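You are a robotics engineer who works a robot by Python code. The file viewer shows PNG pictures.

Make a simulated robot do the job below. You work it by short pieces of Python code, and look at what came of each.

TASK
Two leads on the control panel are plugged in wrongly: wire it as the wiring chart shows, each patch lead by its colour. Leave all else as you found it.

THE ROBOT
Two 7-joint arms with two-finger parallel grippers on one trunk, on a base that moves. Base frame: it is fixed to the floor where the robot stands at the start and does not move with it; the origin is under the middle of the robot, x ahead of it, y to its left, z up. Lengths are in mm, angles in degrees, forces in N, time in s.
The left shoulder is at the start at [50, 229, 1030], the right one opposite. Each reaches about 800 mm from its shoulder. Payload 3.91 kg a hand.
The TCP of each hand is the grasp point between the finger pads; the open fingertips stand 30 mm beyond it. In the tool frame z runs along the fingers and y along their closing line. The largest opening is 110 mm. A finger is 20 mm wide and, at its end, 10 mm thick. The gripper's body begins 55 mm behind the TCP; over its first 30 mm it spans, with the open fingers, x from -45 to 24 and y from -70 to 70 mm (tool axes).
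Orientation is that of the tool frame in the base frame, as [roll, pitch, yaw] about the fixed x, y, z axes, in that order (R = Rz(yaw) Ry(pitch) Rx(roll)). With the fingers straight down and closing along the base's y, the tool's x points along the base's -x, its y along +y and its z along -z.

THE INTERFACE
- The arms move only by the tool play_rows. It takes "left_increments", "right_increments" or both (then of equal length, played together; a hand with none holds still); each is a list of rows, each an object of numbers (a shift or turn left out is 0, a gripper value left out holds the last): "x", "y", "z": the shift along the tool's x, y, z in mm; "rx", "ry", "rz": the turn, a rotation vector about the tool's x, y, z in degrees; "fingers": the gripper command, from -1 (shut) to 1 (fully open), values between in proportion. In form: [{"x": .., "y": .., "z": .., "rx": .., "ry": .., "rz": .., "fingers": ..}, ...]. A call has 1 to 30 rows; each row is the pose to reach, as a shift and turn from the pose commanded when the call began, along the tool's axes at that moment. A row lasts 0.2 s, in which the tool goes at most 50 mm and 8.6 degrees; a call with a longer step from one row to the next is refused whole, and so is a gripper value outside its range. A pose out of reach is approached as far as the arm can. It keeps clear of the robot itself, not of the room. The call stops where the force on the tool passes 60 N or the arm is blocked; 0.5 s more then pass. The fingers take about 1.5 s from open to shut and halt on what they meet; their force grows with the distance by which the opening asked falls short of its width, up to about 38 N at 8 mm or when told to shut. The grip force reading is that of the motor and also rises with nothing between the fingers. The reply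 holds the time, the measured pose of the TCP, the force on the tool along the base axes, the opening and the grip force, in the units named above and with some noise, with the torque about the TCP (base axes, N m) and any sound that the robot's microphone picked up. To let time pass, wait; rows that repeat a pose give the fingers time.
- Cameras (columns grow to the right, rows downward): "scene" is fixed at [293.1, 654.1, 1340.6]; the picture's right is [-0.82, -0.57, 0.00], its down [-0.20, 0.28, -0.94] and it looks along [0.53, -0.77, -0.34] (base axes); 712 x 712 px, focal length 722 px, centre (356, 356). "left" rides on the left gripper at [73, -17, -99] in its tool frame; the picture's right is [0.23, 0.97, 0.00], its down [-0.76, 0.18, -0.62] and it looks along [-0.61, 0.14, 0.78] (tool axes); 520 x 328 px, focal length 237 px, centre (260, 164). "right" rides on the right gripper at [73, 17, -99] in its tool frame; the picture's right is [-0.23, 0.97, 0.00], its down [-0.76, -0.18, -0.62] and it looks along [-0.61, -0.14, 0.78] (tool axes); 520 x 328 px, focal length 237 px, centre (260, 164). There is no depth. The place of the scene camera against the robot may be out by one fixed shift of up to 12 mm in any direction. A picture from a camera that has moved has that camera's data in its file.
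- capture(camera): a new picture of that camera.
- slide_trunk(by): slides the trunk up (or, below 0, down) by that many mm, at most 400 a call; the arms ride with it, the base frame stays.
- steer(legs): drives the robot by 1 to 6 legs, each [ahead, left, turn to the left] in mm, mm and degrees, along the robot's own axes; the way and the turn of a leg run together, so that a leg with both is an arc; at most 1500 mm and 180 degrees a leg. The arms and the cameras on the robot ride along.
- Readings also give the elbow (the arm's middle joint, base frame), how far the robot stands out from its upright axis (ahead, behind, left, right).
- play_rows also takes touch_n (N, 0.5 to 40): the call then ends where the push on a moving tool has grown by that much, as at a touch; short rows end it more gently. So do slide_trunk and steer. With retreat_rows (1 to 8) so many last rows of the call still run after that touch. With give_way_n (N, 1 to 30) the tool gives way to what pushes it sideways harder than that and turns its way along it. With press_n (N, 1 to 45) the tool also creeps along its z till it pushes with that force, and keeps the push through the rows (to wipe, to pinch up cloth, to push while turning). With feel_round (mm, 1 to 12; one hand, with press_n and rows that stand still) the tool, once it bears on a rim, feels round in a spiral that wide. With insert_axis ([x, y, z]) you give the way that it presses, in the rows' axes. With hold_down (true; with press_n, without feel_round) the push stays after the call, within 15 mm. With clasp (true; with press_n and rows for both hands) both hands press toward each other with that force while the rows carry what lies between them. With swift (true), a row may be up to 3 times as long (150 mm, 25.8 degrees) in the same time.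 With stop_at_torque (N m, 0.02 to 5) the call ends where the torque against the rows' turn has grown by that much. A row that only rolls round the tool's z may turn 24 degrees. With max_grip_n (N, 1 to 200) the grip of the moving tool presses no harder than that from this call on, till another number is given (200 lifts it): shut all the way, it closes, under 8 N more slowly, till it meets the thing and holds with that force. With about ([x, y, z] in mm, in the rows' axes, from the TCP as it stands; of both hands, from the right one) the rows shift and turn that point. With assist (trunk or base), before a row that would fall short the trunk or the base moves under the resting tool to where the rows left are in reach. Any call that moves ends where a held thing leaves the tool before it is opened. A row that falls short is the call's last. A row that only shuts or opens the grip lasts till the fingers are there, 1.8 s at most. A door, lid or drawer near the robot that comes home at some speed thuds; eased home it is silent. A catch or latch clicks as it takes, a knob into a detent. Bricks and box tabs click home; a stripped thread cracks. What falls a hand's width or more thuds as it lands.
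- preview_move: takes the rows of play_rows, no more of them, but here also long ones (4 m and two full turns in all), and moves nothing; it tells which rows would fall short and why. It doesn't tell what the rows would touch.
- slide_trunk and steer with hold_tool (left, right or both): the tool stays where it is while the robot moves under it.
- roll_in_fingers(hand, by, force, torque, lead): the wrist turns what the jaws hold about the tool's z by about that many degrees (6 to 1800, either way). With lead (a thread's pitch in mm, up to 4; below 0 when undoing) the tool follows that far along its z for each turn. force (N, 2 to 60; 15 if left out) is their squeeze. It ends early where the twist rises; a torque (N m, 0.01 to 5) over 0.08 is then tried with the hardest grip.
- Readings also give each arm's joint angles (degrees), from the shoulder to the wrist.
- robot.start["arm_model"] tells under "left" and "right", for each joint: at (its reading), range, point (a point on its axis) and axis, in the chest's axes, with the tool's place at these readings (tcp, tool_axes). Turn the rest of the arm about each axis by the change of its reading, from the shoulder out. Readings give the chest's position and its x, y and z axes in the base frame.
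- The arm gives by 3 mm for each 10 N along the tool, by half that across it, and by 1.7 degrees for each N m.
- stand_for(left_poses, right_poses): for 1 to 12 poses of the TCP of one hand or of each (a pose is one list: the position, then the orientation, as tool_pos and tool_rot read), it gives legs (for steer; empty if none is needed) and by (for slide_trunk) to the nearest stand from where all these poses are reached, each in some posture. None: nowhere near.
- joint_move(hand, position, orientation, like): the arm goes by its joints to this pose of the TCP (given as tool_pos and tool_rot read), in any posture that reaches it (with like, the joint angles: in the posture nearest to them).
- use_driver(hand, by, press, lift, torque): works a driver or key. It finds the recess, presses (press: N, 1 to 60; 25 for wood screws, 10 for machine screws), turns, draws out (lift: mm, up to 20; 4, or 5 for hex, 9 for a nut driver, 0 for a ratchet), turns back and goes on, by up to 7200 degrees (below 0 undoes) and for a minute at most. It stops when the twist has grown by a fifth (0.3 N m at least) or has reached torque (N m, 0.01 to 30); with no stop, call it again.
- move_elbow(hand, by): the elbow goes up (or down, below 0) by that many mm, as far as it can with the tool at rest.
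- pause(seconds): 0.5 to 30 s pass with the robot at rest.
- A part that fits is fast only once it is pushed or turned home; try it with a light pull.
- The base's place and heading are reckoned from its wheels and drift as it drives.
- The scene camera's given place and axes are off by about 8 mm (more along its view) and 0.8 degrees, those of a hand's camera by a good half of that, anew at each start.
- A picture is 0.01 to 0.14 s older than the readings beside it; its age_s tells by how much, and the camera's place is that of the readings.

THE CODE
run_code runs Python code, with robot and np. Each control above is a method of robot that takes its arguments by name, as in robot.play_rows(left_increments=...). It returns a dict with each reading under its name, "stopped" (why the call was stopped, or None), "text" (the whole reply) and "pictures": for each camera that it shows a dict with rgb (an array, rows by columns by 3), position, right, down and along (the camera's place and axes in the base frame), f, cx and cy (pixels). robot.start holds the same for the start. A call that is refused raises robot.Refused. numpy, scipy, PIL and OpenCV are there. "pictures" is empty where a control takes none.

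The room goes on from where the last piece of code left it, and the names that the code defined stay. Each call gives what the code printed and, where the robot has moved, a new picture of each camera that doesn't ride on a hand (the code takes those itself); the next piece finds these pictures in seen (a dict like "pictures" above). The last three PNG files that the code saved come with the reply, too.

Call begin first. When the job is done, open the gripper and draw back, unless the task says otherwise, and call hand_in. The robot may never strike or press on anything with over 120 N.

Request:
begin()

```text
The code runs in /workdir/runs/start0.
time: 0.0
left_tool_pos: [410.3, 69.3, 1158.2]
left_tool_rot: [-180.0, 0.1, 180.0]
left_wrist_force: [-0.3, -0.7, 0.3]
left_wrist_torque: [-0.02, -0.01, -0.01]
left_grip_width: 110.1
left_finger_force: 0.1
left_joint angles: [126.5, 18.3, -82.3, 75.5, -58.4, 115.2, -113.1]
left_elbow: [287.8, 310.0, 1209.9]
right_tool_pos: [308.0, -171.5, 1064.4]
right_tool_rot: [-179.9, 0.1, -180.0]
right_wrist_force: [0.5, 0.1, 0.5]
right_wrist_torque: [-0.03, 0.0, 0.0]
right_grip_width: 110.2
right_finger_force: 0.0
right_joint angles: [109.7, 45.1, -65.0, 118.6, -56.3, 115.2, -95.6]
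right_elbow: [264.6, -436.7, 1112.7]
trunk travel left (down, up): [-250.0, 253.0]
robot x, y, heading: [-0.1, -1.3, 0.1]
stands out: [456.0, 295.0, 374.0, 504.0]
chest position: [-0.8, 0.0, 1030.3]
chest axes: [[1.0, 0.0, 0.0], [0.0, 1.0, 0.0], [0.0, 0.0, 1.0]]
at 0 s; pictures: scene
```

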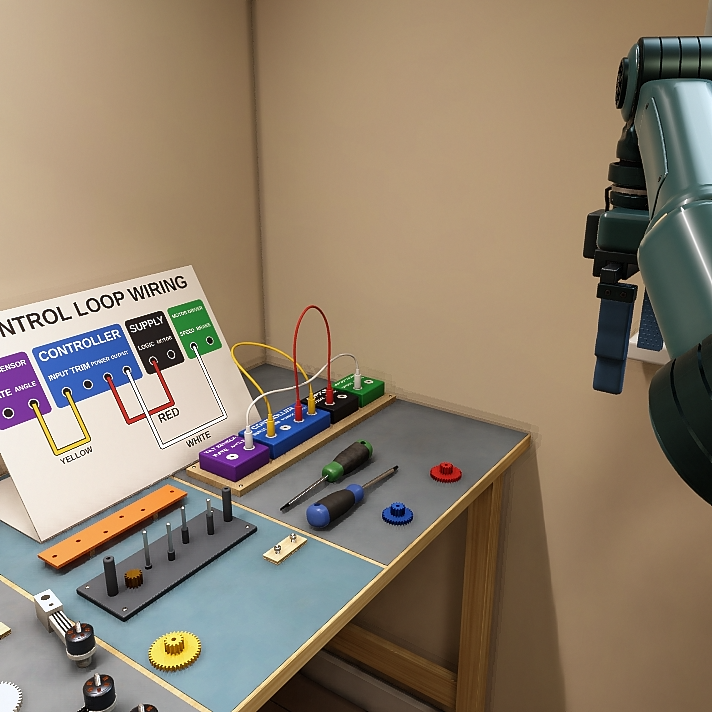

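```python
from PIL import Image
import cv2
print(robot.start.keys())
print(robot.start['arm_model'])
p=robot.start['pictures']['scene']
im=Image.fromarray(p['rgb'])
im.crop((170,280,430,510)).resize((1300,1150),Image.LANCZOS).save('a.png')
for c in ['left','right']:
    r=robot.capture(camera=c)
    q=r['pictures'][c]
    print({k:v for k,v in q.items() if k!='rgb'})
    Image.fromarray(q['rgb']).resize((1040,656),Image.LANCZOS).save(c+'.png')
```

```text
dict_keys(['stopped', 'text', 'time', 'left_tool_pos', 'left_tool_rot', 'left_wrist_force', 'left_wrist_torque', 'left_grip_width', 'left_finger_force', 'left_joint angles', 'left_elbow', 'right_tool_pos', 'right_tool_rot', 'right_wrist_force', 'right_wrist_torque', 'right_grip_width', 'right_finger_force', 'right_joint angles', 'right_elbow', 'trunk travel left (down, up)', 'robot x, y, heading', 'stands out', 'chest position', 'chest axes', 'pictures', 'arm_model'])
{'left': {'at': [126.52, 18.33, -82.26, 75.52, -58.43, 115.16, -113.11], 'range': [[-66.0, 170.0], [-23.0, 147.0], [-147.0, 147.0], [2.0, 144.0], [-164.0, 164.0], [-115.0, 115.0], [-172.0, 172.0]], 'point': [[50.0, 164.6, 0.0], [50.0, 229.0, 0.0], [120.9, 258.3, 52.5], [289.9, 307.7, 181.0], [338.0, 238.6, 231.3], [410.5, 68.9, 318.2], [410.5, 68.9, 263.2]], 'axis': [[0.0, -1.0, 0.0], [-0.5951, 0.0, 0.8036], [-0.7628, -0.3146, -0.5649], [0.6237, -0.1278, -0.7711], [-0.3557, 0.832, -0.4256], [0.9196, 0.393, -0.0003], [0.0001, 0.0006, 1.0]], 'slides': [False, False, False, False, False, False, False], 'tcp': [410.5, 68.8, 128.2], 'tool_axes': [[-1.0, -0.0005, 0.0001], [-0.0005, 1.0, -0.0006], [-0.0001, -0.0006, -1.0]]}, 'right': {'at': [109.69, 45.11, -65.01, 118.61, -56.26, 115.16, -95.57], 'range': [[-66.0, 170.0], [-23.0, 147.0], [-147.0, 147.0], [2.0, 144.0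], [-164.0, 164.0], [-115.0, 115.0], [-172.0, 172.0]], 'point': [[50.0, -164.6, 0.0], [50.0, -229.0, 0.0], [111.8, -294.9, 22.1], [265.2, -435.8, 86.0], [289.7, -355.7, 136.9], [307.6, -171.9, 223.6], [307.6, -171.9, 168.6]], 'axis': [[0.0, -1.0, 0.0], [0.3369, 0.0, -0.9416], [0.6644, -0.7085, 0.2377], [-0.5871, -0.2981, 0.7526], [0.0878, 0.9008, 0.4252], [-0.9953, 0.097, 0.0], [0.0, 0.0001, -1.0]], 'slides': [False, False, False, False, False, False, False], 'tcp': [307.7, -171.9, 33.6], 'tool_axes': [[-1.0, 0.0, 0.0], [0.0, 1.0, 0.0001], [0.0, 0.0001, -1.0]]}}
{'position': array([ 337.5,   51.4, 1258.4]), 'right': array([-2.268e-01,  9.739e-01, -2.000e-04]), 'down': array([0.7623, 0.1776, 0.6224]), 'along': array([ 0.6061,  0.141 , -0.7827]), 'f': 237.2, 'cx': 260.0, 'cy': 164.0, 'age_s': 0.039}
{'position': array([ 234.9, -155.2, 1161.8]), 'right': array([0.2281, 0.9737, 0.0019]), 'down': array([ 0.7608, -0.1794,  0.6238]), 'along': array([ 0.6076, -0.1408, -0.7817]), 'f': 237.2, 'cx': 260.0, 'cy': 164.0, 'age_s': 0.049}
at 0 s; pictures: a.png, left.png, right.png
```

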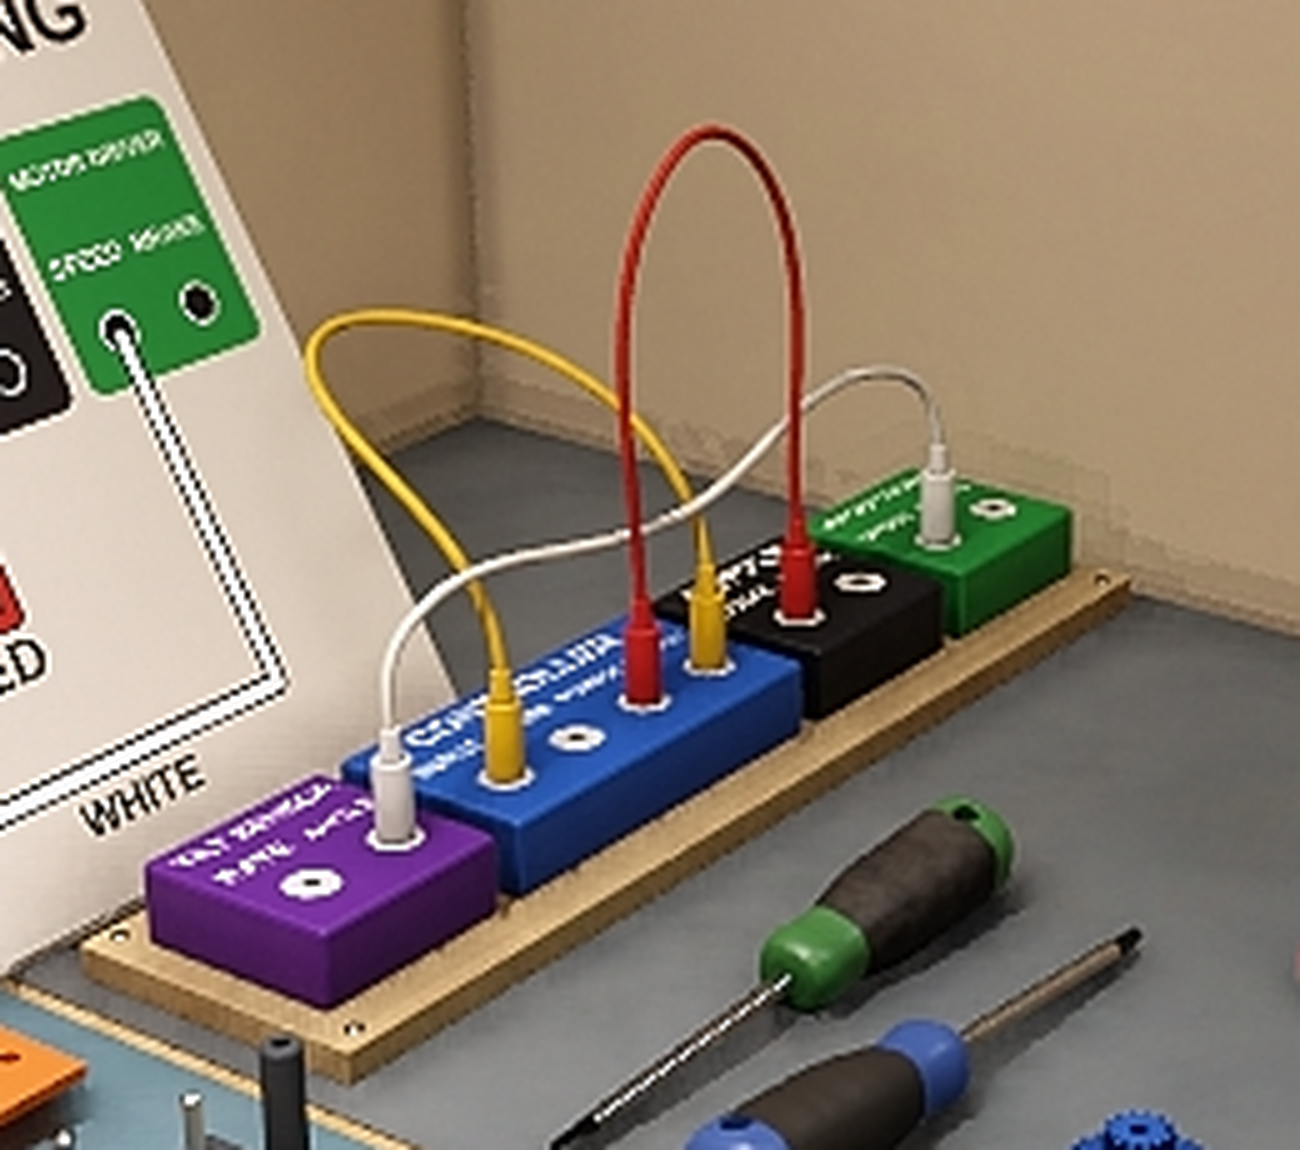

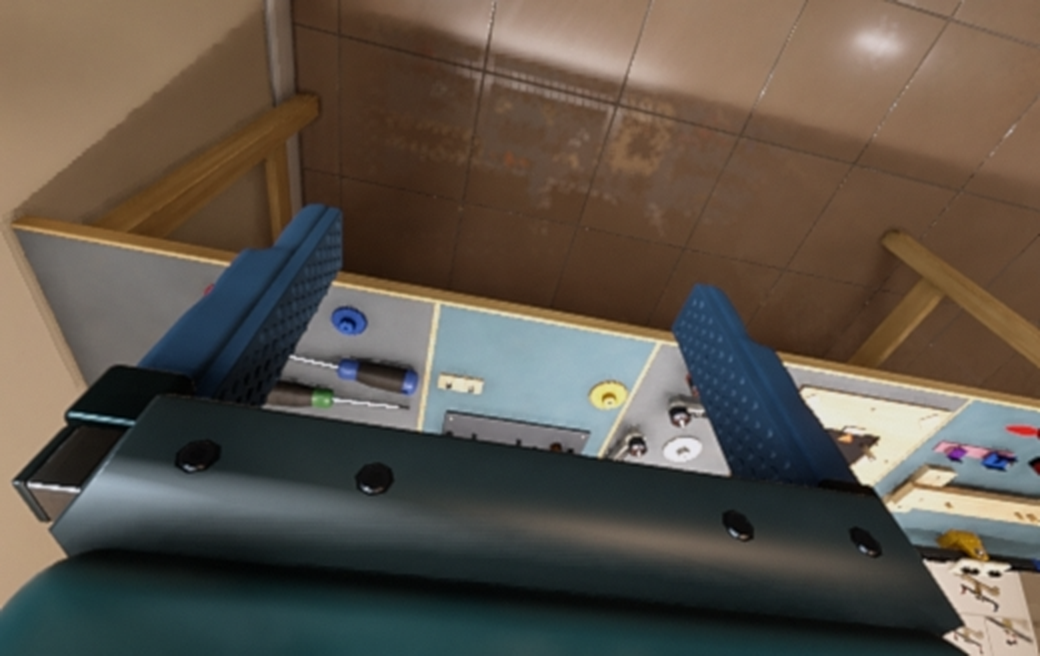

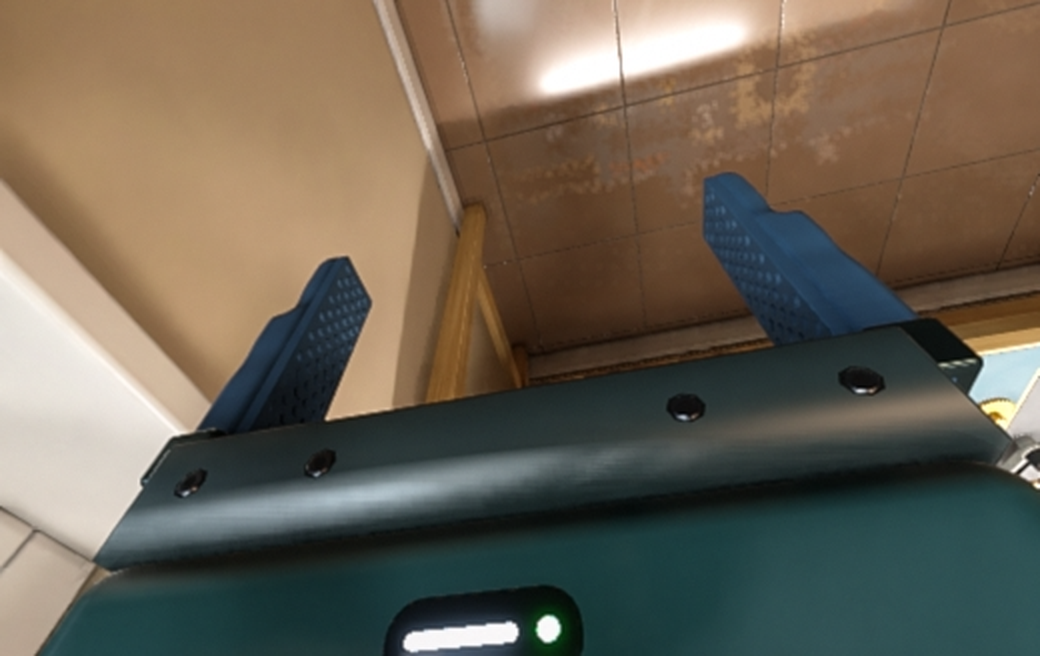

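```python
S0=robot.start['pictures']['scene']
L0=robot.capture(camera='left')['pictures']['left']
def ray(p,u,v):
    d=np.array(p['along'])+np.array(p['right'])*(u-p['cx'])/p['f']+np.array(p['down'])*(v-p['cy'])/p['f']
    return np.array(p['position'],float),d/np.linalg.norm(d)
def tri(obs):
    A=np.zeros((3,3));b=np.zeros(3)
    rs=[ray(*o) for o in obs]
    for o,d in rs:
        M=np.eye(3)-np.outer(d,d);A+=M;b+=M@o
    x=np.linalg.solve(A,b)
    return x,[round(float(np.linalg.norm(np.cross(x-o,d))),1) for o,d in rs]
def onz(p,u,v,z):
    o,d=ray(p,u,v);return o+d*(z-o[2])/d[2]
def proj(p,X):
    d=np.array(X)-p['position']
    z=d@p['along'];return np.array([p['cx']+p['f']*(d@p['right'])/z,p['cy']+p['f']*(d@p['down'])/z])
np.set_printoptions(precision=1,suppress=True)
print(tri([(S0,397,513),(L0,174.5,160.5)]))
print(tri([(S0,175,650),(L0,303.5,197.5)]))
print(tri([(S0,529,434),(L0,7,110)]))
print(tri([(S0,386,566),(L0,219,151.5)]))
im.crop((0,250,270,520)).resize((1080,1080),Image.LANCZOS).save('a.png')
```

```text
(array([726.4, -70.6, 805.1]), [1.2, 1.2])
(array([777.3, 276.3, 806. ]), [1.6, 1.6])
(array([ 679.2, -421.8,  793.4]), [1.9, 1.9])
(array([679.2,  30.7, 800.5]), [1.5, 1.5])
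at 0 s; pictures: a.png
```

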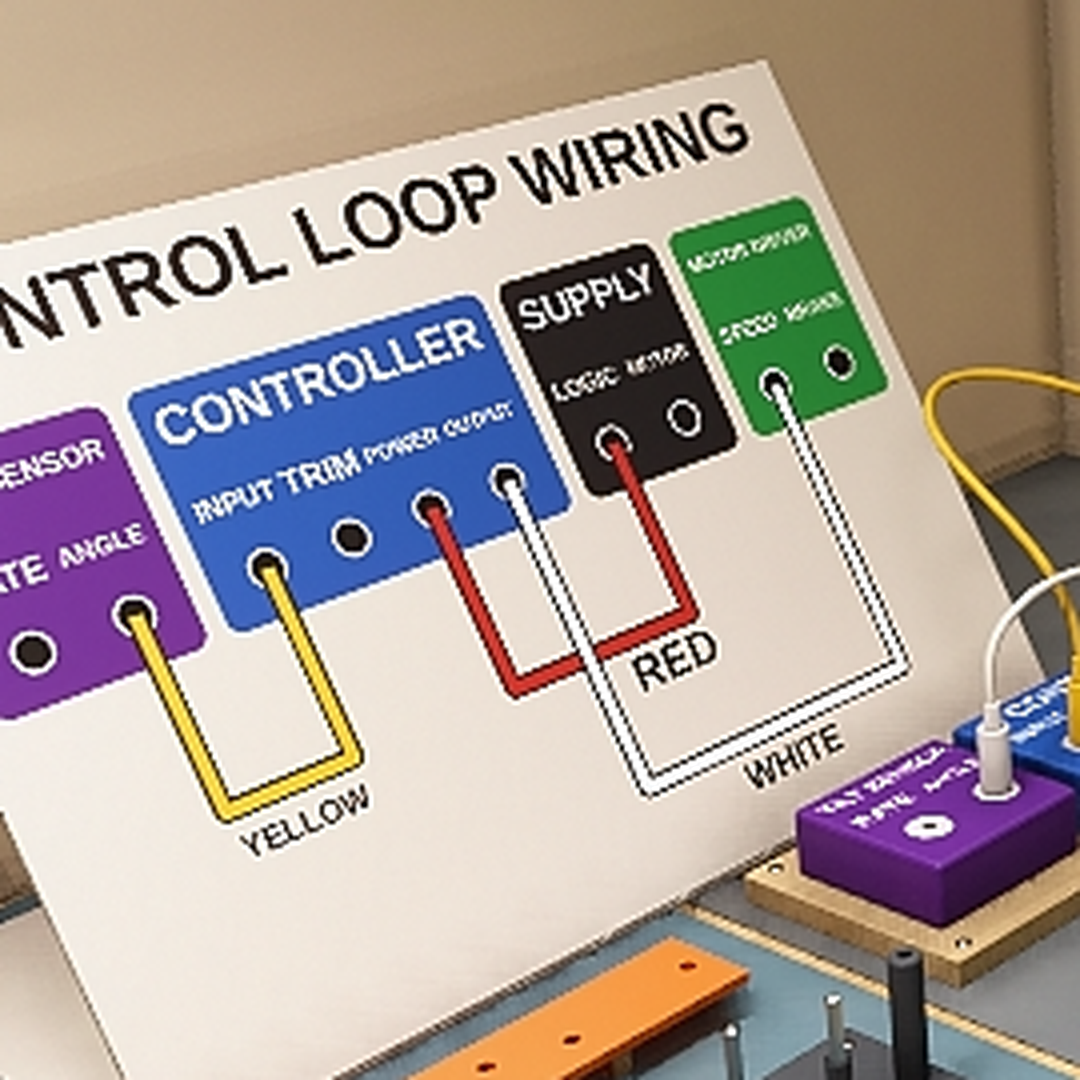

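```python
def c2s(u,v): return (170+u/5-0.4,280+v/5-0.4)
for n,(u,v) in dict(bFL=(350,1080),bFR=(1130,595),bBL=(85,975),corner=(478,415)).items():
    print(n,onz(S0,*c2s(u,v),798))
for n,(u,v) in dict(rate=(310,883),angle=(395,838),inp=(505,778),trim=(577,738),power=(643,702),out=(708,667),logic=(798,615),motor=(860,582),speed=(937,541),brake=(992,509)).items():
    print(n,onz(S0,*c2s(u,v),838))
print(onz(S0,41,541,798),onz(S0,185,468,798))
R0=robot.capture(camera='right')['pictures']['right']
for u,v in [(190,0),(228,115),(270,178),(500,138)]: print(onz(R0,u,v,0))
for u,v in [(145,0),(152,110)]: print(onz(L0,u,v,0))
im.crop((500,0,712,712)).resize((424,1424),Image.LANCZOS).save('a.png')
```

```text
bFL [942.5   8.1 798. ]
bFR [ 941.9 -414.3  798. ]
bBL [1049.9    9.2  798. ]
corner [1271.4 -419.8  798. ]
rate [980.5 -18.6 838. ]
angle [979.5 -53.9 838. ]
inp [ 979.  -103.4  838. ]
trim [ 978.9 -138.1  838. ]
power [ 978.6 -171.   838. ]
out [ 978.  -204.6  838. ]
logic [ 978.9 -255.9  838. ]
motor [ 978.1 -291.3  838. ]
speed [ 977.1 -337.5  838. ]
brake [ 977.8 -374.2  838. ]
[1075.3  235.   798. ] [1067.2   -3.5  798. ]
[ 248.6 -446.3    0. ]
[ 770.2 -455.1    0. ]
[1267.7 -327.3    0. ]
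[1269.1 1028.4    0. ]
[ 533.6 -419.6    0. ]
[1067.  -415.4    0. ]
at 0 s; pictures: a.png
```

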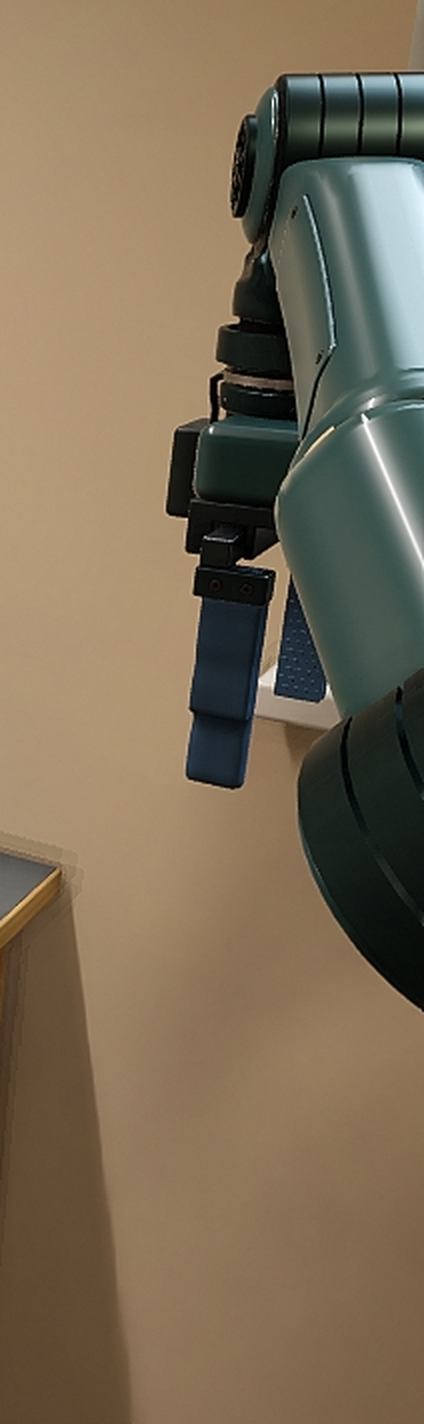

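```python
def ony(p,u,v,y):
    o,d=ray(p,u,v);return o+d*(y-o[1])/d[1]
for uv in [(629,345),(629,358),(668,362),(708,20),(640,325)]: print(uv,ony(S0,*uv,-410),ony(S0,*uv,-440))
for uv in [(0,92),(105,212),(0,125),(85,215),(0,255),(45,280)]: print(uv,ony(R0,*uv,-410),ony(R0,*uv,-440))
from scipy.spatial.transform import Rotation as Rot
def RM(rpy): return Rot.from_euler('xyz',rpy,degrees=True).as_matrix()
def RPY(R): return Rot.from_matrix(R).as_euler('xyz',degrees=True)
def ori(el,yaw=0,camtop=True):
    # fingers point el degrees below level, toward heading yaw
    e=np.radians(el)
    z=np.array([np.cos(e),0,-np.sin(e)]); x=np.array([np.sin(e),0,np.cos(e)])*(1 if camtop else -1)
    y=np.cross(z,x)
    return Rot.from_euler('z',yaw,degrees=True).as_matrix()@np.column_stack([x,y,z])
for el in (30,45,60,90):
  for ct in (True,False):
    ps=[[965,y,870,*RPY(ori(el,0,ct))] for y in (-54,-205)]+[[965,-130,960,*RPY(ori(el,0,ct))]]
    ps=[[float(a) for a in p] for p in ps]
    a=robot.stand_for(right_poses=ps);b=robot.stand_for(left_poses=ps)
    print(el,ct,'R',a['text'] if a else a,'| L',b['text'] if b else b)
```

```text
(629, 345) [ 536.2 -410.   986.6] [ 543.  -440.   976.7]
(629, 358) [ 533.6 -410.   966.6] [ 540.4 -440.   956. ]
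(668, 362) [ 479.1 -410.   971.9] [ 484.3 -440.   961.5]
(708, 20) [ 495.5 -410.  1424.1] [ 501.2 -440.  1426.4]
(640, 325) [ 524.7 -410.  1019.9] [ 531.2 -440.  1010.8]
(0, 92) [ 262.9 -410.   946.9] [ 266.2 -440.   921.6]
(105, 212) [ 426.8 -410.   956.1] [ 449.4 -440.   931.9]
(0, 125) [ 285.2 -410.   970.2] [ 291.1 -440.   947.6]
(85, 215) [ 406.  -410.   977.6] [ 426.2 -440.   955.9]
(0, 255) [ 364.5 -410.  1053.2] [ 379.8 -440.  1040.4]
(45, 280) [ 412.1 -410.  1052.1] [ 433.  -440.  1039.2]
30 True R legs: [[300.0, 0.0, 0.0]]
by: 0.0 | L legs: [[450.0, -75.0, 0.0]]
by: 0.0
30 False R legs: [[300.0, 0.0, 0.0]]
by: 0.0 | L legs: [[450.0, -75.0, 0.0]]
by: 0.0
45 True R legs: [[300.0, 75.0, 0.0]]
by: 0.0 | L legs: [[450.0, -75.0, 0.0]]
by: 0.0
45 False R legs: [[300.0, 75.0, 0.0]]
by: 0.0 | L legs: [[450.0, -75.0, 0.0]]
by: 0.0
60 True R legs: [[375.0, 0.0, 0.0]]
by: 0.0 | L legs: [[450.0, -75.0, 0.0], [0.0, 0.0, -15.0]]
by: 0.0
60 False R legs: [[375.0, 0.0, 0.0]]
by: 0.0 | L legs: [[450.0, -75.0, 0.0], [0.0, 0.0, -15.0]]
by: 0.0
90 True R legs: [[450.0, 75.0, 0.0]]
by: 0.0 | L legs: [[450.0, -75.0, 0.0], [0.0, 0.0, -30.0]]
by: 0.0
90 False R legs: [[450.0, 75.0, 0.0]]
by: 0.0 | L legs: [[450.0, -75.0, 0.0], [0.0, 0.0, -30.0]]
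by: 0.0
at 0 s; pictures: scene
```

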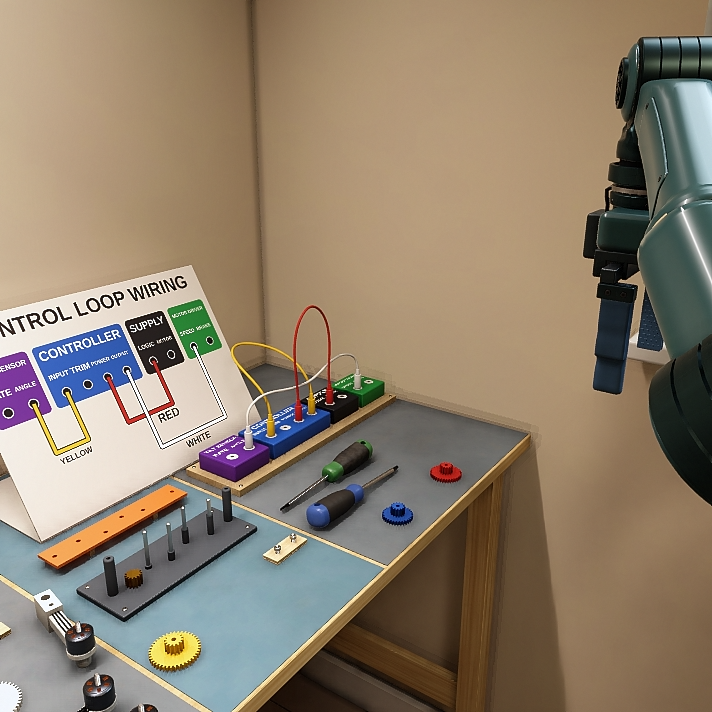

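```python
r=robot.steer(legs=[[0,170,0]])
print(r['text'])
print({k:(v if k!='rgb' else 0) for k,v in r['pictures'].get('scene',{}).items()})
```

```text
time: 2.2
left_tool_pos: [411.2, 238.5, 1158.7]
left_tool_rot: [-180.0, 0.1, -179.9]
left_wrist_force: [-0.5, -1.0, 0.1]
left_wrist_torque: [0.01, -0.01, 0.0]
left_grip_width: 110.1
left_finger_force: 0.1
left_joint angles: [126.5, 18.3, -82.3, 75.5, -58.4, 115.1, -113.1]
left_elbow: [290.0, 479.8, 1213.2]
right_tool_pos: [309.0, -1.1, 1065.1]
right_tool_rot: [-179.9, 0.1, -179.9]
right_wrist_force: [-0.9, 0.4, -0.6]
right_wrist_torque: [-0.01, 0.0, 0.01]
right_grip_width: 110.2
right_finger_force: 0.1
right_joint angles: [109.7, 45.1, -65.0, 118.6, -56.3, 115.2, -95.6]
right_elbow: [265.3, -263.7, 1114.9]
trunk travel left (down, up): [-250.0, 253.0]
robot x, y, heading: [2.8, 170.7, 0.1]
stands out: [456.0, 295.0, 373.0, 504.0]
chest position: [1.0, 171.7, 1030.2]
chest axes: [[1.0, 0.0014, 0.0], [-0.0014, 1.0, 0.0003], [0.0, -0.0003, 1.0]]
{}
at 2 s; pictures: scene
```

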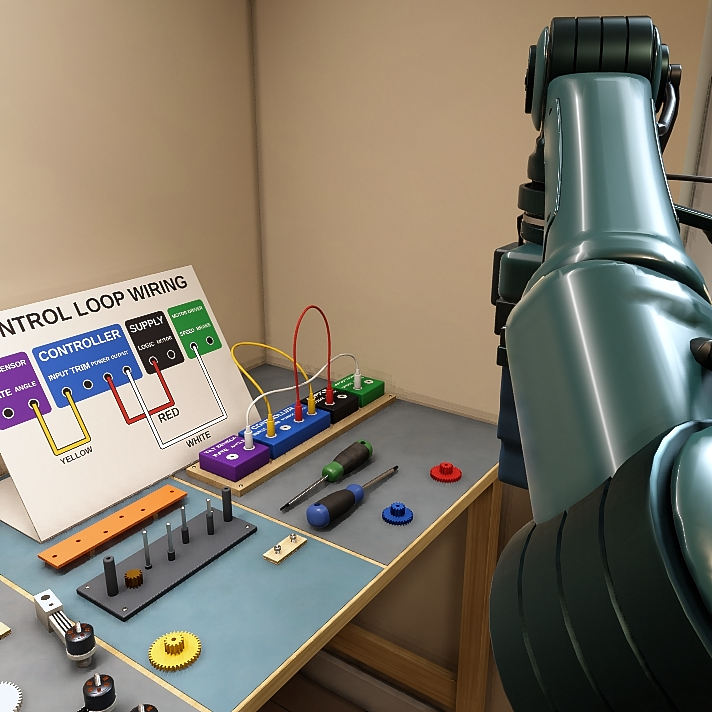

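```python
from scipy.optimize import least_squares
AM=robot.start['arm_model']
ST={}
def upd(r):
    for k,v in r.items():
        if k not in('pictures','text'): ST[k]=v
    return r
upd(r)
def fk(h,q,chest=None):
    m=AM[h];R=np.eye(3);t=np.zeros(3);pts=[]
    for i in range(7):
        a=np.array(m['axis'][i]);a=a/np.linalg.norm(a);p=np.array(m['point'][i])
        pts.append(R@p+t)
        Ri=Rot.from_rotvec(a*np.radians(q[i]-m['at'][i])).as_matrix()
        t=t+R@(p-Ri@p);R=R@Ri
    P=R@np.array(m['tcp'])+t;T=R@np.array(m['tool_axes']).T
    if chest is None: c=np.array(ST['chest position']);C=np.array(ST['chest axes']).T
    else: c=np.array(chest[:3],float);C=Rot.from_euler('z',chest[3],degrees=True).as_matrix()
    return C@P+c,C@T,np.array([C@p+c for p in pts])
def iks(h,P,R,chest=None,n=25,seed=0,q0s=None):
    rg=np.array(AM[h]['range']);rng=np.random.default_rng(seed);out=[]
    for k in range(n):
        q0=rng.uniform(rg[:,0]+5,rg[:,1]-5) if q0s is None else np.clip(np.array(q0s,float)+rng.normal(0,10,7)*(k>0),rg[:,0]+4,rg[:,1]-4)
        def f(q):
            p,T,_=fk(h,q,chest)
            return np.r_[p-P,300*Rot.from_matrix(T@R.T).as_rotvec()]
        s=least_squares(f,q0,bounds=(rg[:,0]+3,rg[:,1]-3),max_nfev=40)
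        if s.cost<1: out.append((s.x,fk(h,s.x,chest)[2][3]))
    return out
print(fk('right',ST['right_joint angles'])[0],ST['right_tool_pos'])
for el in (35,60):
  print(el)
  for q,e in sorted(iks('right',np.array([960,-205,870.]),ori(el),chest=[340,170,1030,0],n=14),key=lambda a:a[1][2]): print(q,e)
```

```text
[ 309.1    0.1 1063.9] [309.0, -1.1, 1065.1]
35
[  38.4   49.2  -23.9   94.8 -140.7   60.    22.2] [ 533.9 -288.5  878. ]
[  42.2   53.6  -31.5   94.7 -138.3   56.6   26.5] [ 531.7 -302.4  899.1]
[  48.6   58.4  -42.6   94.8 -136.3   52.5   32.4] [ 530.1 -316.   926.1]
[  55.8   61.7  -53.4   94.8 -134.8   49.    37. ] [ 530.  -324.2  949.1]
[  62.    63.5  -62.2   94.8   46.2  -46.4 -139.8] [ 530.6 -328.4  965.8]
[  66.8   64.4  -68.7   94.8 -133.4   44.7   42.6] [ 531.3 -330.6  977.4]
[  72.1   65.2  -75.7   94.8 -133.    43.    45. ] [ 532.2 -332.1  989.2]
[ 105.7   63.  -120.2   94.8   46.9  -31.8 -118. ] [ 542.9 -327.4 1062.6]
[ 119.1   57.4 -140.    94.8 -136.7   25.4   75.2] [ 552.8 -313.3 1102.9]
60
[ 68.7 -15.   55.2  78.7 141.   92.3 -46.8] [677.1   5.1 930.3]
[  61.    46.7  -40.6   78.2 -125.2   82.4   16.9] [ 591.5 -275.8  935.7]
[  65.1   49.8  -48.8   78.7 -120.6   78.8   19.4] [ 587.4 -286.1  952.8]
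[  66.9   50.8  -52.2   78.7 -118.9   77.5   20.2] [ 586.4 -289.2  959.8]
[  92.6   55.7  -93.2   78.7   78.9  -61.9 -153.7] [ 581.1 -303.7 1037.6]
[ -51.2  143.9   19.1   79.   125.5  -30.1 -162.8] [ 600.2 -236.3 1174.5]
at 2 s; pictures: none, as the robot has not moved
```

```python
print('R')
for q,e in sorted(iks('right',np.array([520,-100,1060.]),ori(40),n=20),key=lambda a:a[1][2]): print(q,e)
print('L')
for q,e in sorted(iks('left',np.array([480,380,1000.]),ori(30,-20),n=20),key=lambda a:a[1][2]): print(q,e)
```

```text
R
[  79.2   55.5  -45.5  115.4   58.5  -93.4 -133.9] [ 238.3 -304.3 1008.7]
[  82.5   57.1  -49.8  115.4 -119.9   91.2   47.4] [ 232.8 -309.  1019.1]
[  95.1   61.2  -65.8  115.4 -115.3   84.2   51. ] [ 215.5 -319.9 1052.9]
[ -32.1  122.8   49.9  115.4 -101.5   58.2   60.1] [ 158.8 -309.3 1176.4]
[ 154.9   53.2 -139.6  115.4  -98.7   52.5   61.3] [ 148.7 -297.6 1201.1]
[ 155.3   52.9 -140.1  115.4  -98.6   52.1   61.4] [ 148.1 -296.7 1202.6]
L
[  38.2   13.9    1.2  132.1 -147.6  107.3    4.6] [252.2 476.3 806.2]
[  60.8   63.7  -41.9  132.1 -125.3   68.7   42.9] [188.1 672.9 970.4]
[ 144.9   64.1 -137.   132.1 -125.8   39.4   68. ] [ 147.3  673.8 1142.6]
[ 148.3   62.3 -141.2  132.  -126.5   37.5   70.2] [ 145.1  669.7 1153.9]
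[ -30.7  118.3   37.5  132.1 -126.9   36.9   71.1] [ 144.5  668.1 1157.7]
[ -29.5  119.    36.   132.1 -127.3   36.1   72.1] [ 143.7  666.1 1162.4]
[ -13.7  143.4   10.7  132.2 -161.    18.8  121.3] [ 129.1  582.7 1269.5]
at 2 s; pictures: none, as the robot has not moved
```

```python
def fl(a): return [float(x) for x in a]
def show(r,h=None):
    upd(r)
    ks=['time','stopped']+[k for k in r if (h is None or k.startswith(h)) and k.startswith(('left','right'))]
    print({k:r.get(k) for k in ks})
    ex=[l for l in r['text'].split('\n') if not l.startswith(('left_','right_','time','trunk travel','chest','robot x','stands out'))]
    if ex: print(ex)
r=robot.joint_move(hand='right',position=[520,-100,1060],orientation=fl(RPY(ori(40))),like=[66,45,-28,115,-130,102,40]);show(r,'right')
r=robot.joint_move(hand='left',position=[500,400,1030],orientation=fl(RPY(ori(30,-20))),like=[45,25,-10,128,-143,98,15]);show(r)
print(r['stands out'])
```

```text
{'time': 5.6, 'stopped': None, 'right_tool_pos': [520.0, -99.8, 1061.1], 'right_tool_rot': [-179.7, -50.1, 0.0], 'right_wrist_force': [0.7, -0.1, -0.5], 'right_wrist_torque': [0.0, -0.01, -0.01], 'right_grip_width': 110.2, 'right_finger_force': 0.1, 'right_joint angles': [86.3, 58.6, -54.8, 115.3, -118.3, 88.8, 48.7], 'right_elbow': [224.3, -313.6, 1032.4]}
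{'time': 9.3, 'stopped': None, 'left_tool_pos': [500.7, 399.5, 1030.2], 'left_tool_rot': [-179.8, -59.9, -20.2], 'left_wrist_force': [0.3, -0.4, 0.2], 'left_wrist_torque': [0.0, 0.0, -0.02], 'left_grip_width': 110.1, 'left_finger_force': 0.0, 'left_joint angles': [75.3, 67.6, -53.5, 125.7, -117.7, 63.5, 39.8], 'left_elbow': [182.5, 682.5, 1011.4], 'right_tool_pos': [520.0, -99.7, 1060.8], 'right_tool_rot': [-180.0, -50.1, 0.2], 'right_wrist_force': [-0.2, -0.7, 0.0], 'right_wrist_torque': [-0.01, 0.01, 0.01], 'right_grip_width': 110.2, 'right_finger_force': 0.1, 'right_joint angles': [86.4, 59.1, -55.7, 115.7, -118.4, 88.0, 49.1], 'right_elbow': [224.2, -315.1, 1036.3]}
[551.0, 295.0, 579.0, 558.0]
at 9 s; pictures: scene
```

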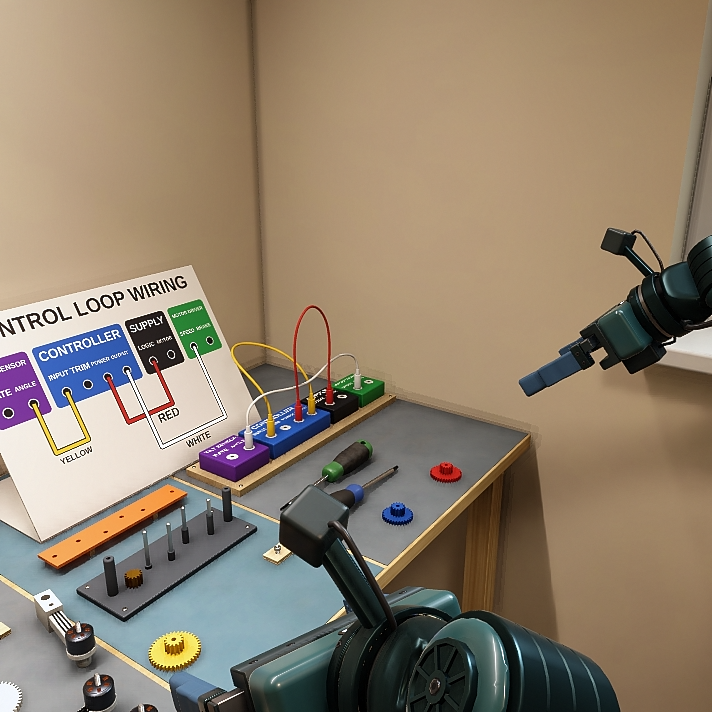

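```python
r=robot.move_elbow(hand='right',by=-110);show(r,'right')
r=robot.move_elbow(hand='left',by=-80);show(r,'left');print(r['stands out'])
def cap(c,name=None,s=2):
    r=upd(robot.capture(camera=c));q=r['pictures'][c]
    if name:
        h,w=q['rgb'].shape[:2]
        Image.fromarray(q['rgb']).resize((int(w*s),int(h*s)),Image.LANCZOS).save(name+'.png')
    return q
R1=cap('right','right');L1=cap('left','left')
```

```text
{'time': 10.9, 'stopped': None, 'right_tool_pos': [519.9, -99.9, 1060.6], 'right_tool_rot': [-179.9, -50.0, 0.0], 'right_wrist_force': [0.4, 0.4, -0.7], 'right_wrist_torque': [0.03, -0.01, 0.01], 'right_grip_width': 110.2, 'right_finger_force': 0.0, 'right_joint angles': [61.8, 34.7, -16.7, 115.3, -140.2, 112.0, 29.6], 'right_elbow': [288.4, -230.2, 926.4]}
{'time': 12.1, 'stopped': None, 'left_tool_pos': [500.6, 399.8, 1030.5], 'left_tool_rot': [-179.7, -60.0, -20.1], 'left_wrist_force': [-0.3, 0.9, -0.5], 'left_wrist_torque': [-0.02, -0.07, -0.04], 'left_grip_width': 110.1, 'left_finger_force': 0.1, 'left_joint angles': [52.9, 53.1, -23.4, 125.5, -123.1, 79.8, 29.7], 'left_elbow': [214.0, 645.6, 931.8]}
[551.0, 295.0, 547.0, 473.0]
at 12 s; pictures: scene, right.png, left.png
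```

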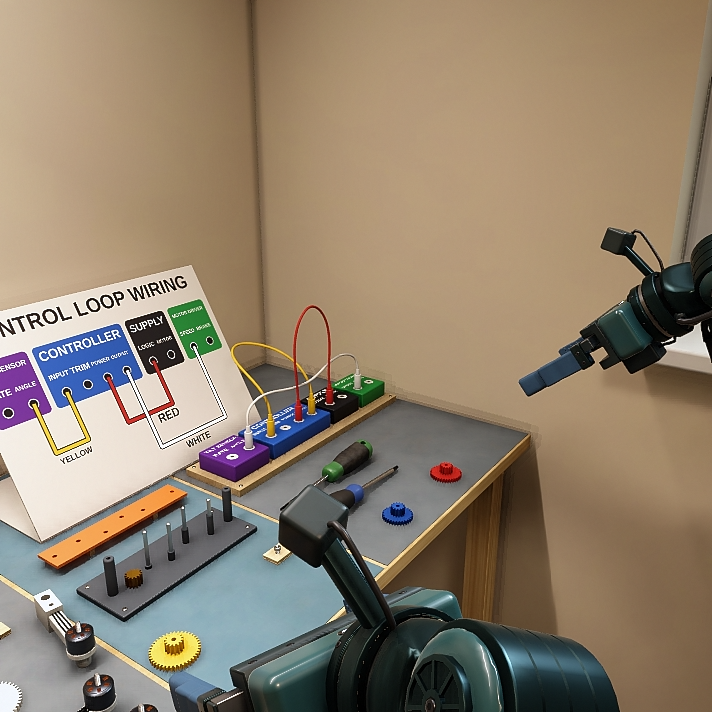

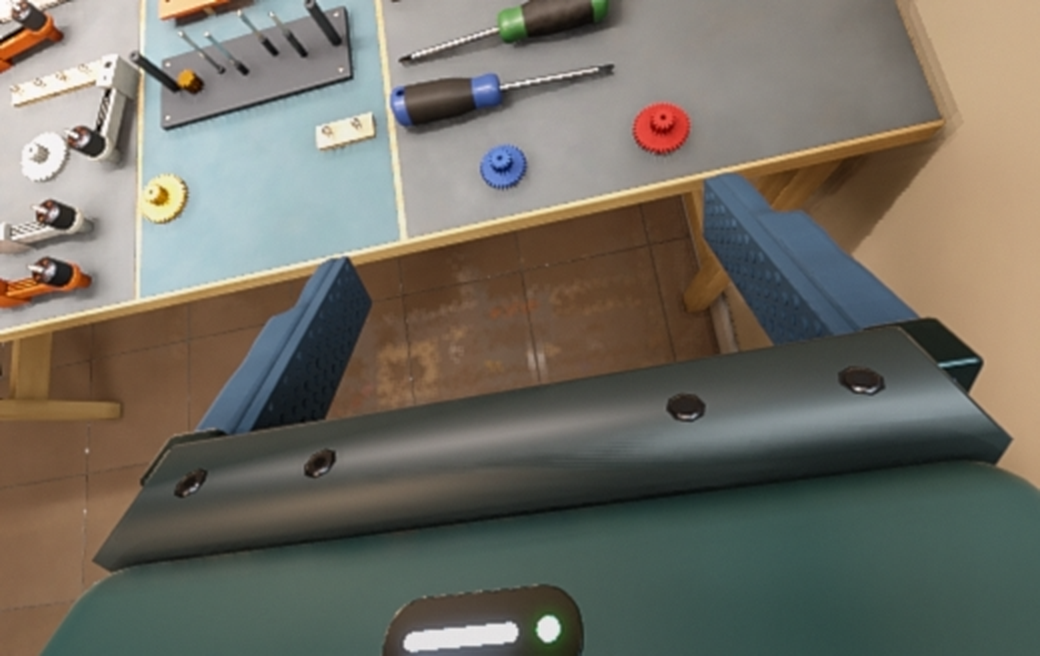

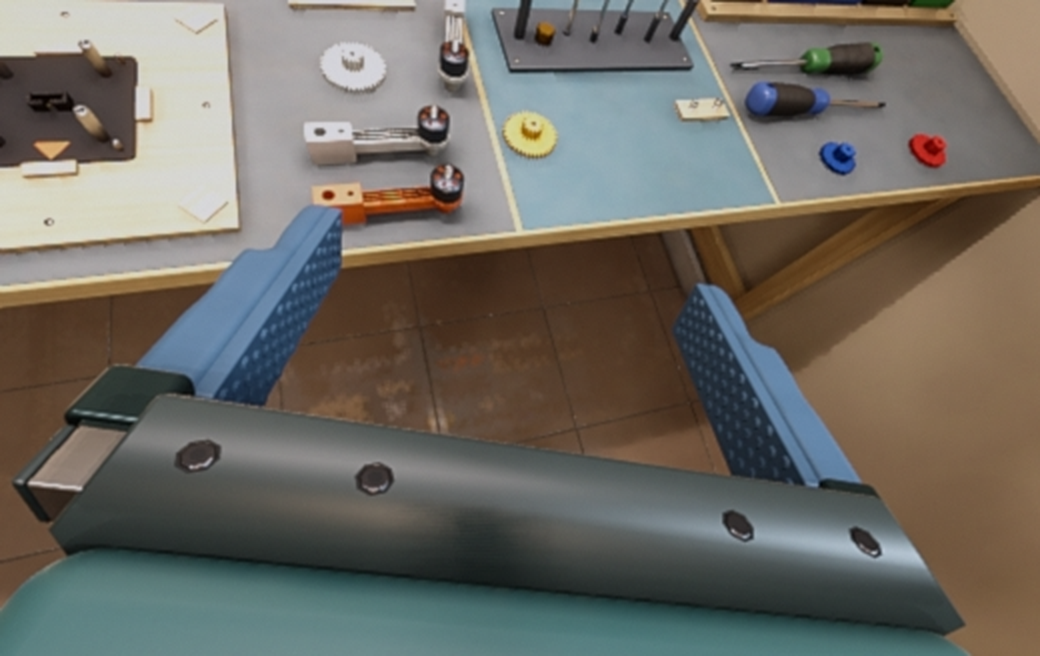

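```python
r=robot.steer(legs=[[340,0,0]]);show(r);print(r['robot x, y, heading'],r['stands out'])
R2=cap('right','right');L2=cap('left','left')
```

```text
{'time': 14.5, 'stopped': None, 'left_tool_pos': [834.4, 403.3, 1030.0], 'left_tool_rot': [-179.6, -59.9, -19.9], 'left_wrist_force': [-0.2, 0.1, 0.2], 'left_wrist_torque': [-0.01, 0.01, 0.01], 'left_grip_width': 110.1, 'left_finger_force': 0.0, 'left_joint angles': [53.0, 53.2, -23.6, 125.6, -123.1, 79.8, 29.8], 'left_elbow': [551.0, 645.5, 931.3], 'right_tool_pos': [859.1, -96.3, 1061.2], 'right_tool_rot': [-180.0, -50.1, 0.5], 'right_wrist_force': [1.2, 0.0, -0.2], 'right_wrist_torque': [0.01, 0.01, -0.04], 'right_grip_width': 110.2, 'right_finger_force': 0.0, 'right_joint angles': [61.6, 34.9, -16.8, 115.5, -140.2, 111.8, 29.7], 'right_elbow': [625.3, -227.3, 926.3]}
[338.6, 169.3, 0.3] [551.0, 295.0, 547.0, 473.0]
at 15 s; pictures: scene, right.png, left.png
```

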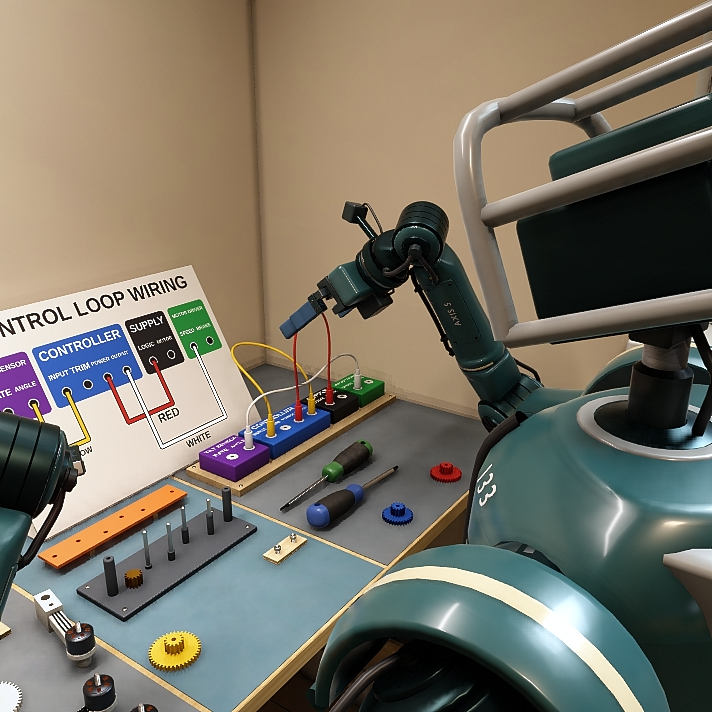

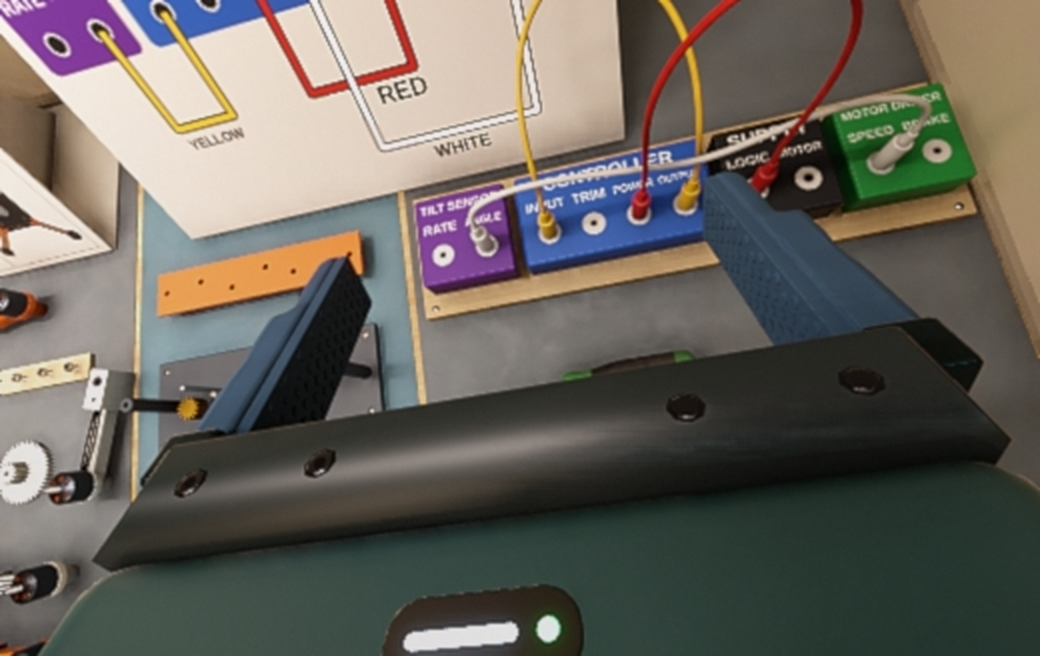

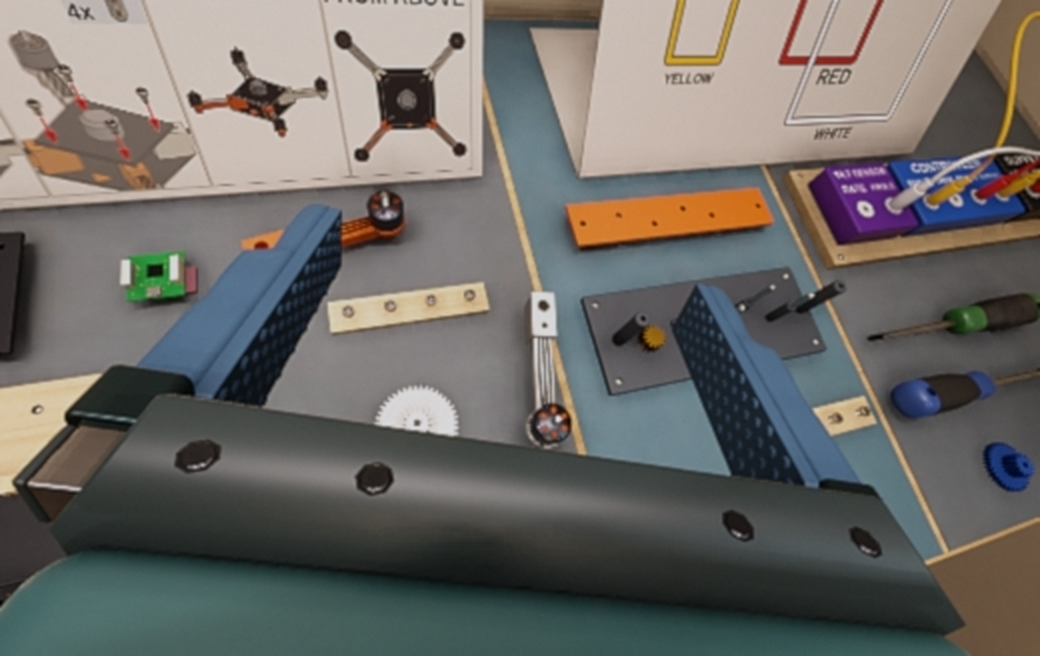

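```python
def pose(h): return np.array(ST[h+'_tool_pos'],float),RM(ST[h+'_tool_rot'])
def rows_to(P0,R0,P,R,step=25,astep=6,fingers=None,n=None):
    d=R0.T@(np.array(P,float)-P0);rv=Rot.from_matrix(R0.T@R).as_rotvec(degrees=True)
    if n is None: n=max(1,int(np.ceil(max(np.linalg.norm(d)/step,np.linalg.norm(rv)/astep))))
    rows=[]
    for i in range(1,n+1):
        a=i/n;row=dict(zip(['x','y','z','rx','ry','rz'],fl(np.r_[d*a,rv*a])))
        if fingers is not None: row['fingers']=fingers
        rows.append(row)
    return rows
def go(h,P,R=None,step=25,astep=6,fingers=None,quiet=False,**kw):
    P0,R0=pose(h)
    if R is None:R=R0
    rows=rows_to(P0,R0,P,R,step,astep,fingers)
    assert len(rows)<=30,len(rows)
    r=robot.play_rows(**{h+'_increments':rows},**kw);upd(r)
    if not quiet: show(r,h)
    return r
def mv(h,d,step=10,fingers=None,hold=0,quiet=False,**kw):
    P0,R0=pose(h)
    rows=rows_to(P0,R0,P0+np.array(d,float),R0,step,6,fingers)
    rows+= [dict(rows[-1])]*hold
    r=robot.play_rows(**{h+'_increments':rows},**kw);upd(r)
    if not quiet: show(r,h)
    return r
go('right',[890,-170,980],ori(25))
R3=cap('right','r3',2.5)
go('right',[900,-90,920],ori(25))
R4=cap('right','r4',2.5)
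```

```text
{'time': 16.0, 'stopped': None, 'right_tool_pos': [890.5, -170.3, 978.1], 'right_tool_rot': [179.8, -64.8, 0.2], 'right_wrist_force': [-0.6, -0.1, -1.5], 'right_wrist_torque': [0.0, 0.0, -0.04], 'right_grip_width': 110.2, 'right_finger_force': 0.1, 'right_joint angles': [33.2, 51.2, -9.3, 118.0, -143.7, 72.6, 28.8], 'right_elbow': [517.6, -296.7, 876.0], "right joints allow a turn about the tool's z of": [180.0, -230.0]}
["right joints allow a turn about the tool's z of: [180.0, -230.0]"]
{'time': 17.2, 'stopped': None, 'right_tool_pos': [900.4, -89.2, 922.0], 'right_tool_rot': [-179.7, -65.2, -0.5], 'right_wrist_force': [0.3, 0.0, 0.2], 'right_wrist_torque': [0.02, -0.04, 0.0], 'right_grip_width': 110.2, 'right_finger_force': 0.1, 'right_joint angles': [31.7, 40.0, -20.7, 119.8, -161.7, 73.0, 36.0], 'right_elbow': [534.6, -252.3, 833.3], "right joints allow a turn about the tool's z of": [140.0, -250.0]}
["right joints allow a turn about the tool's z of: [140.0, -250.0]"]
at 17 s; pictures: scene, r3.png, r4.png
```

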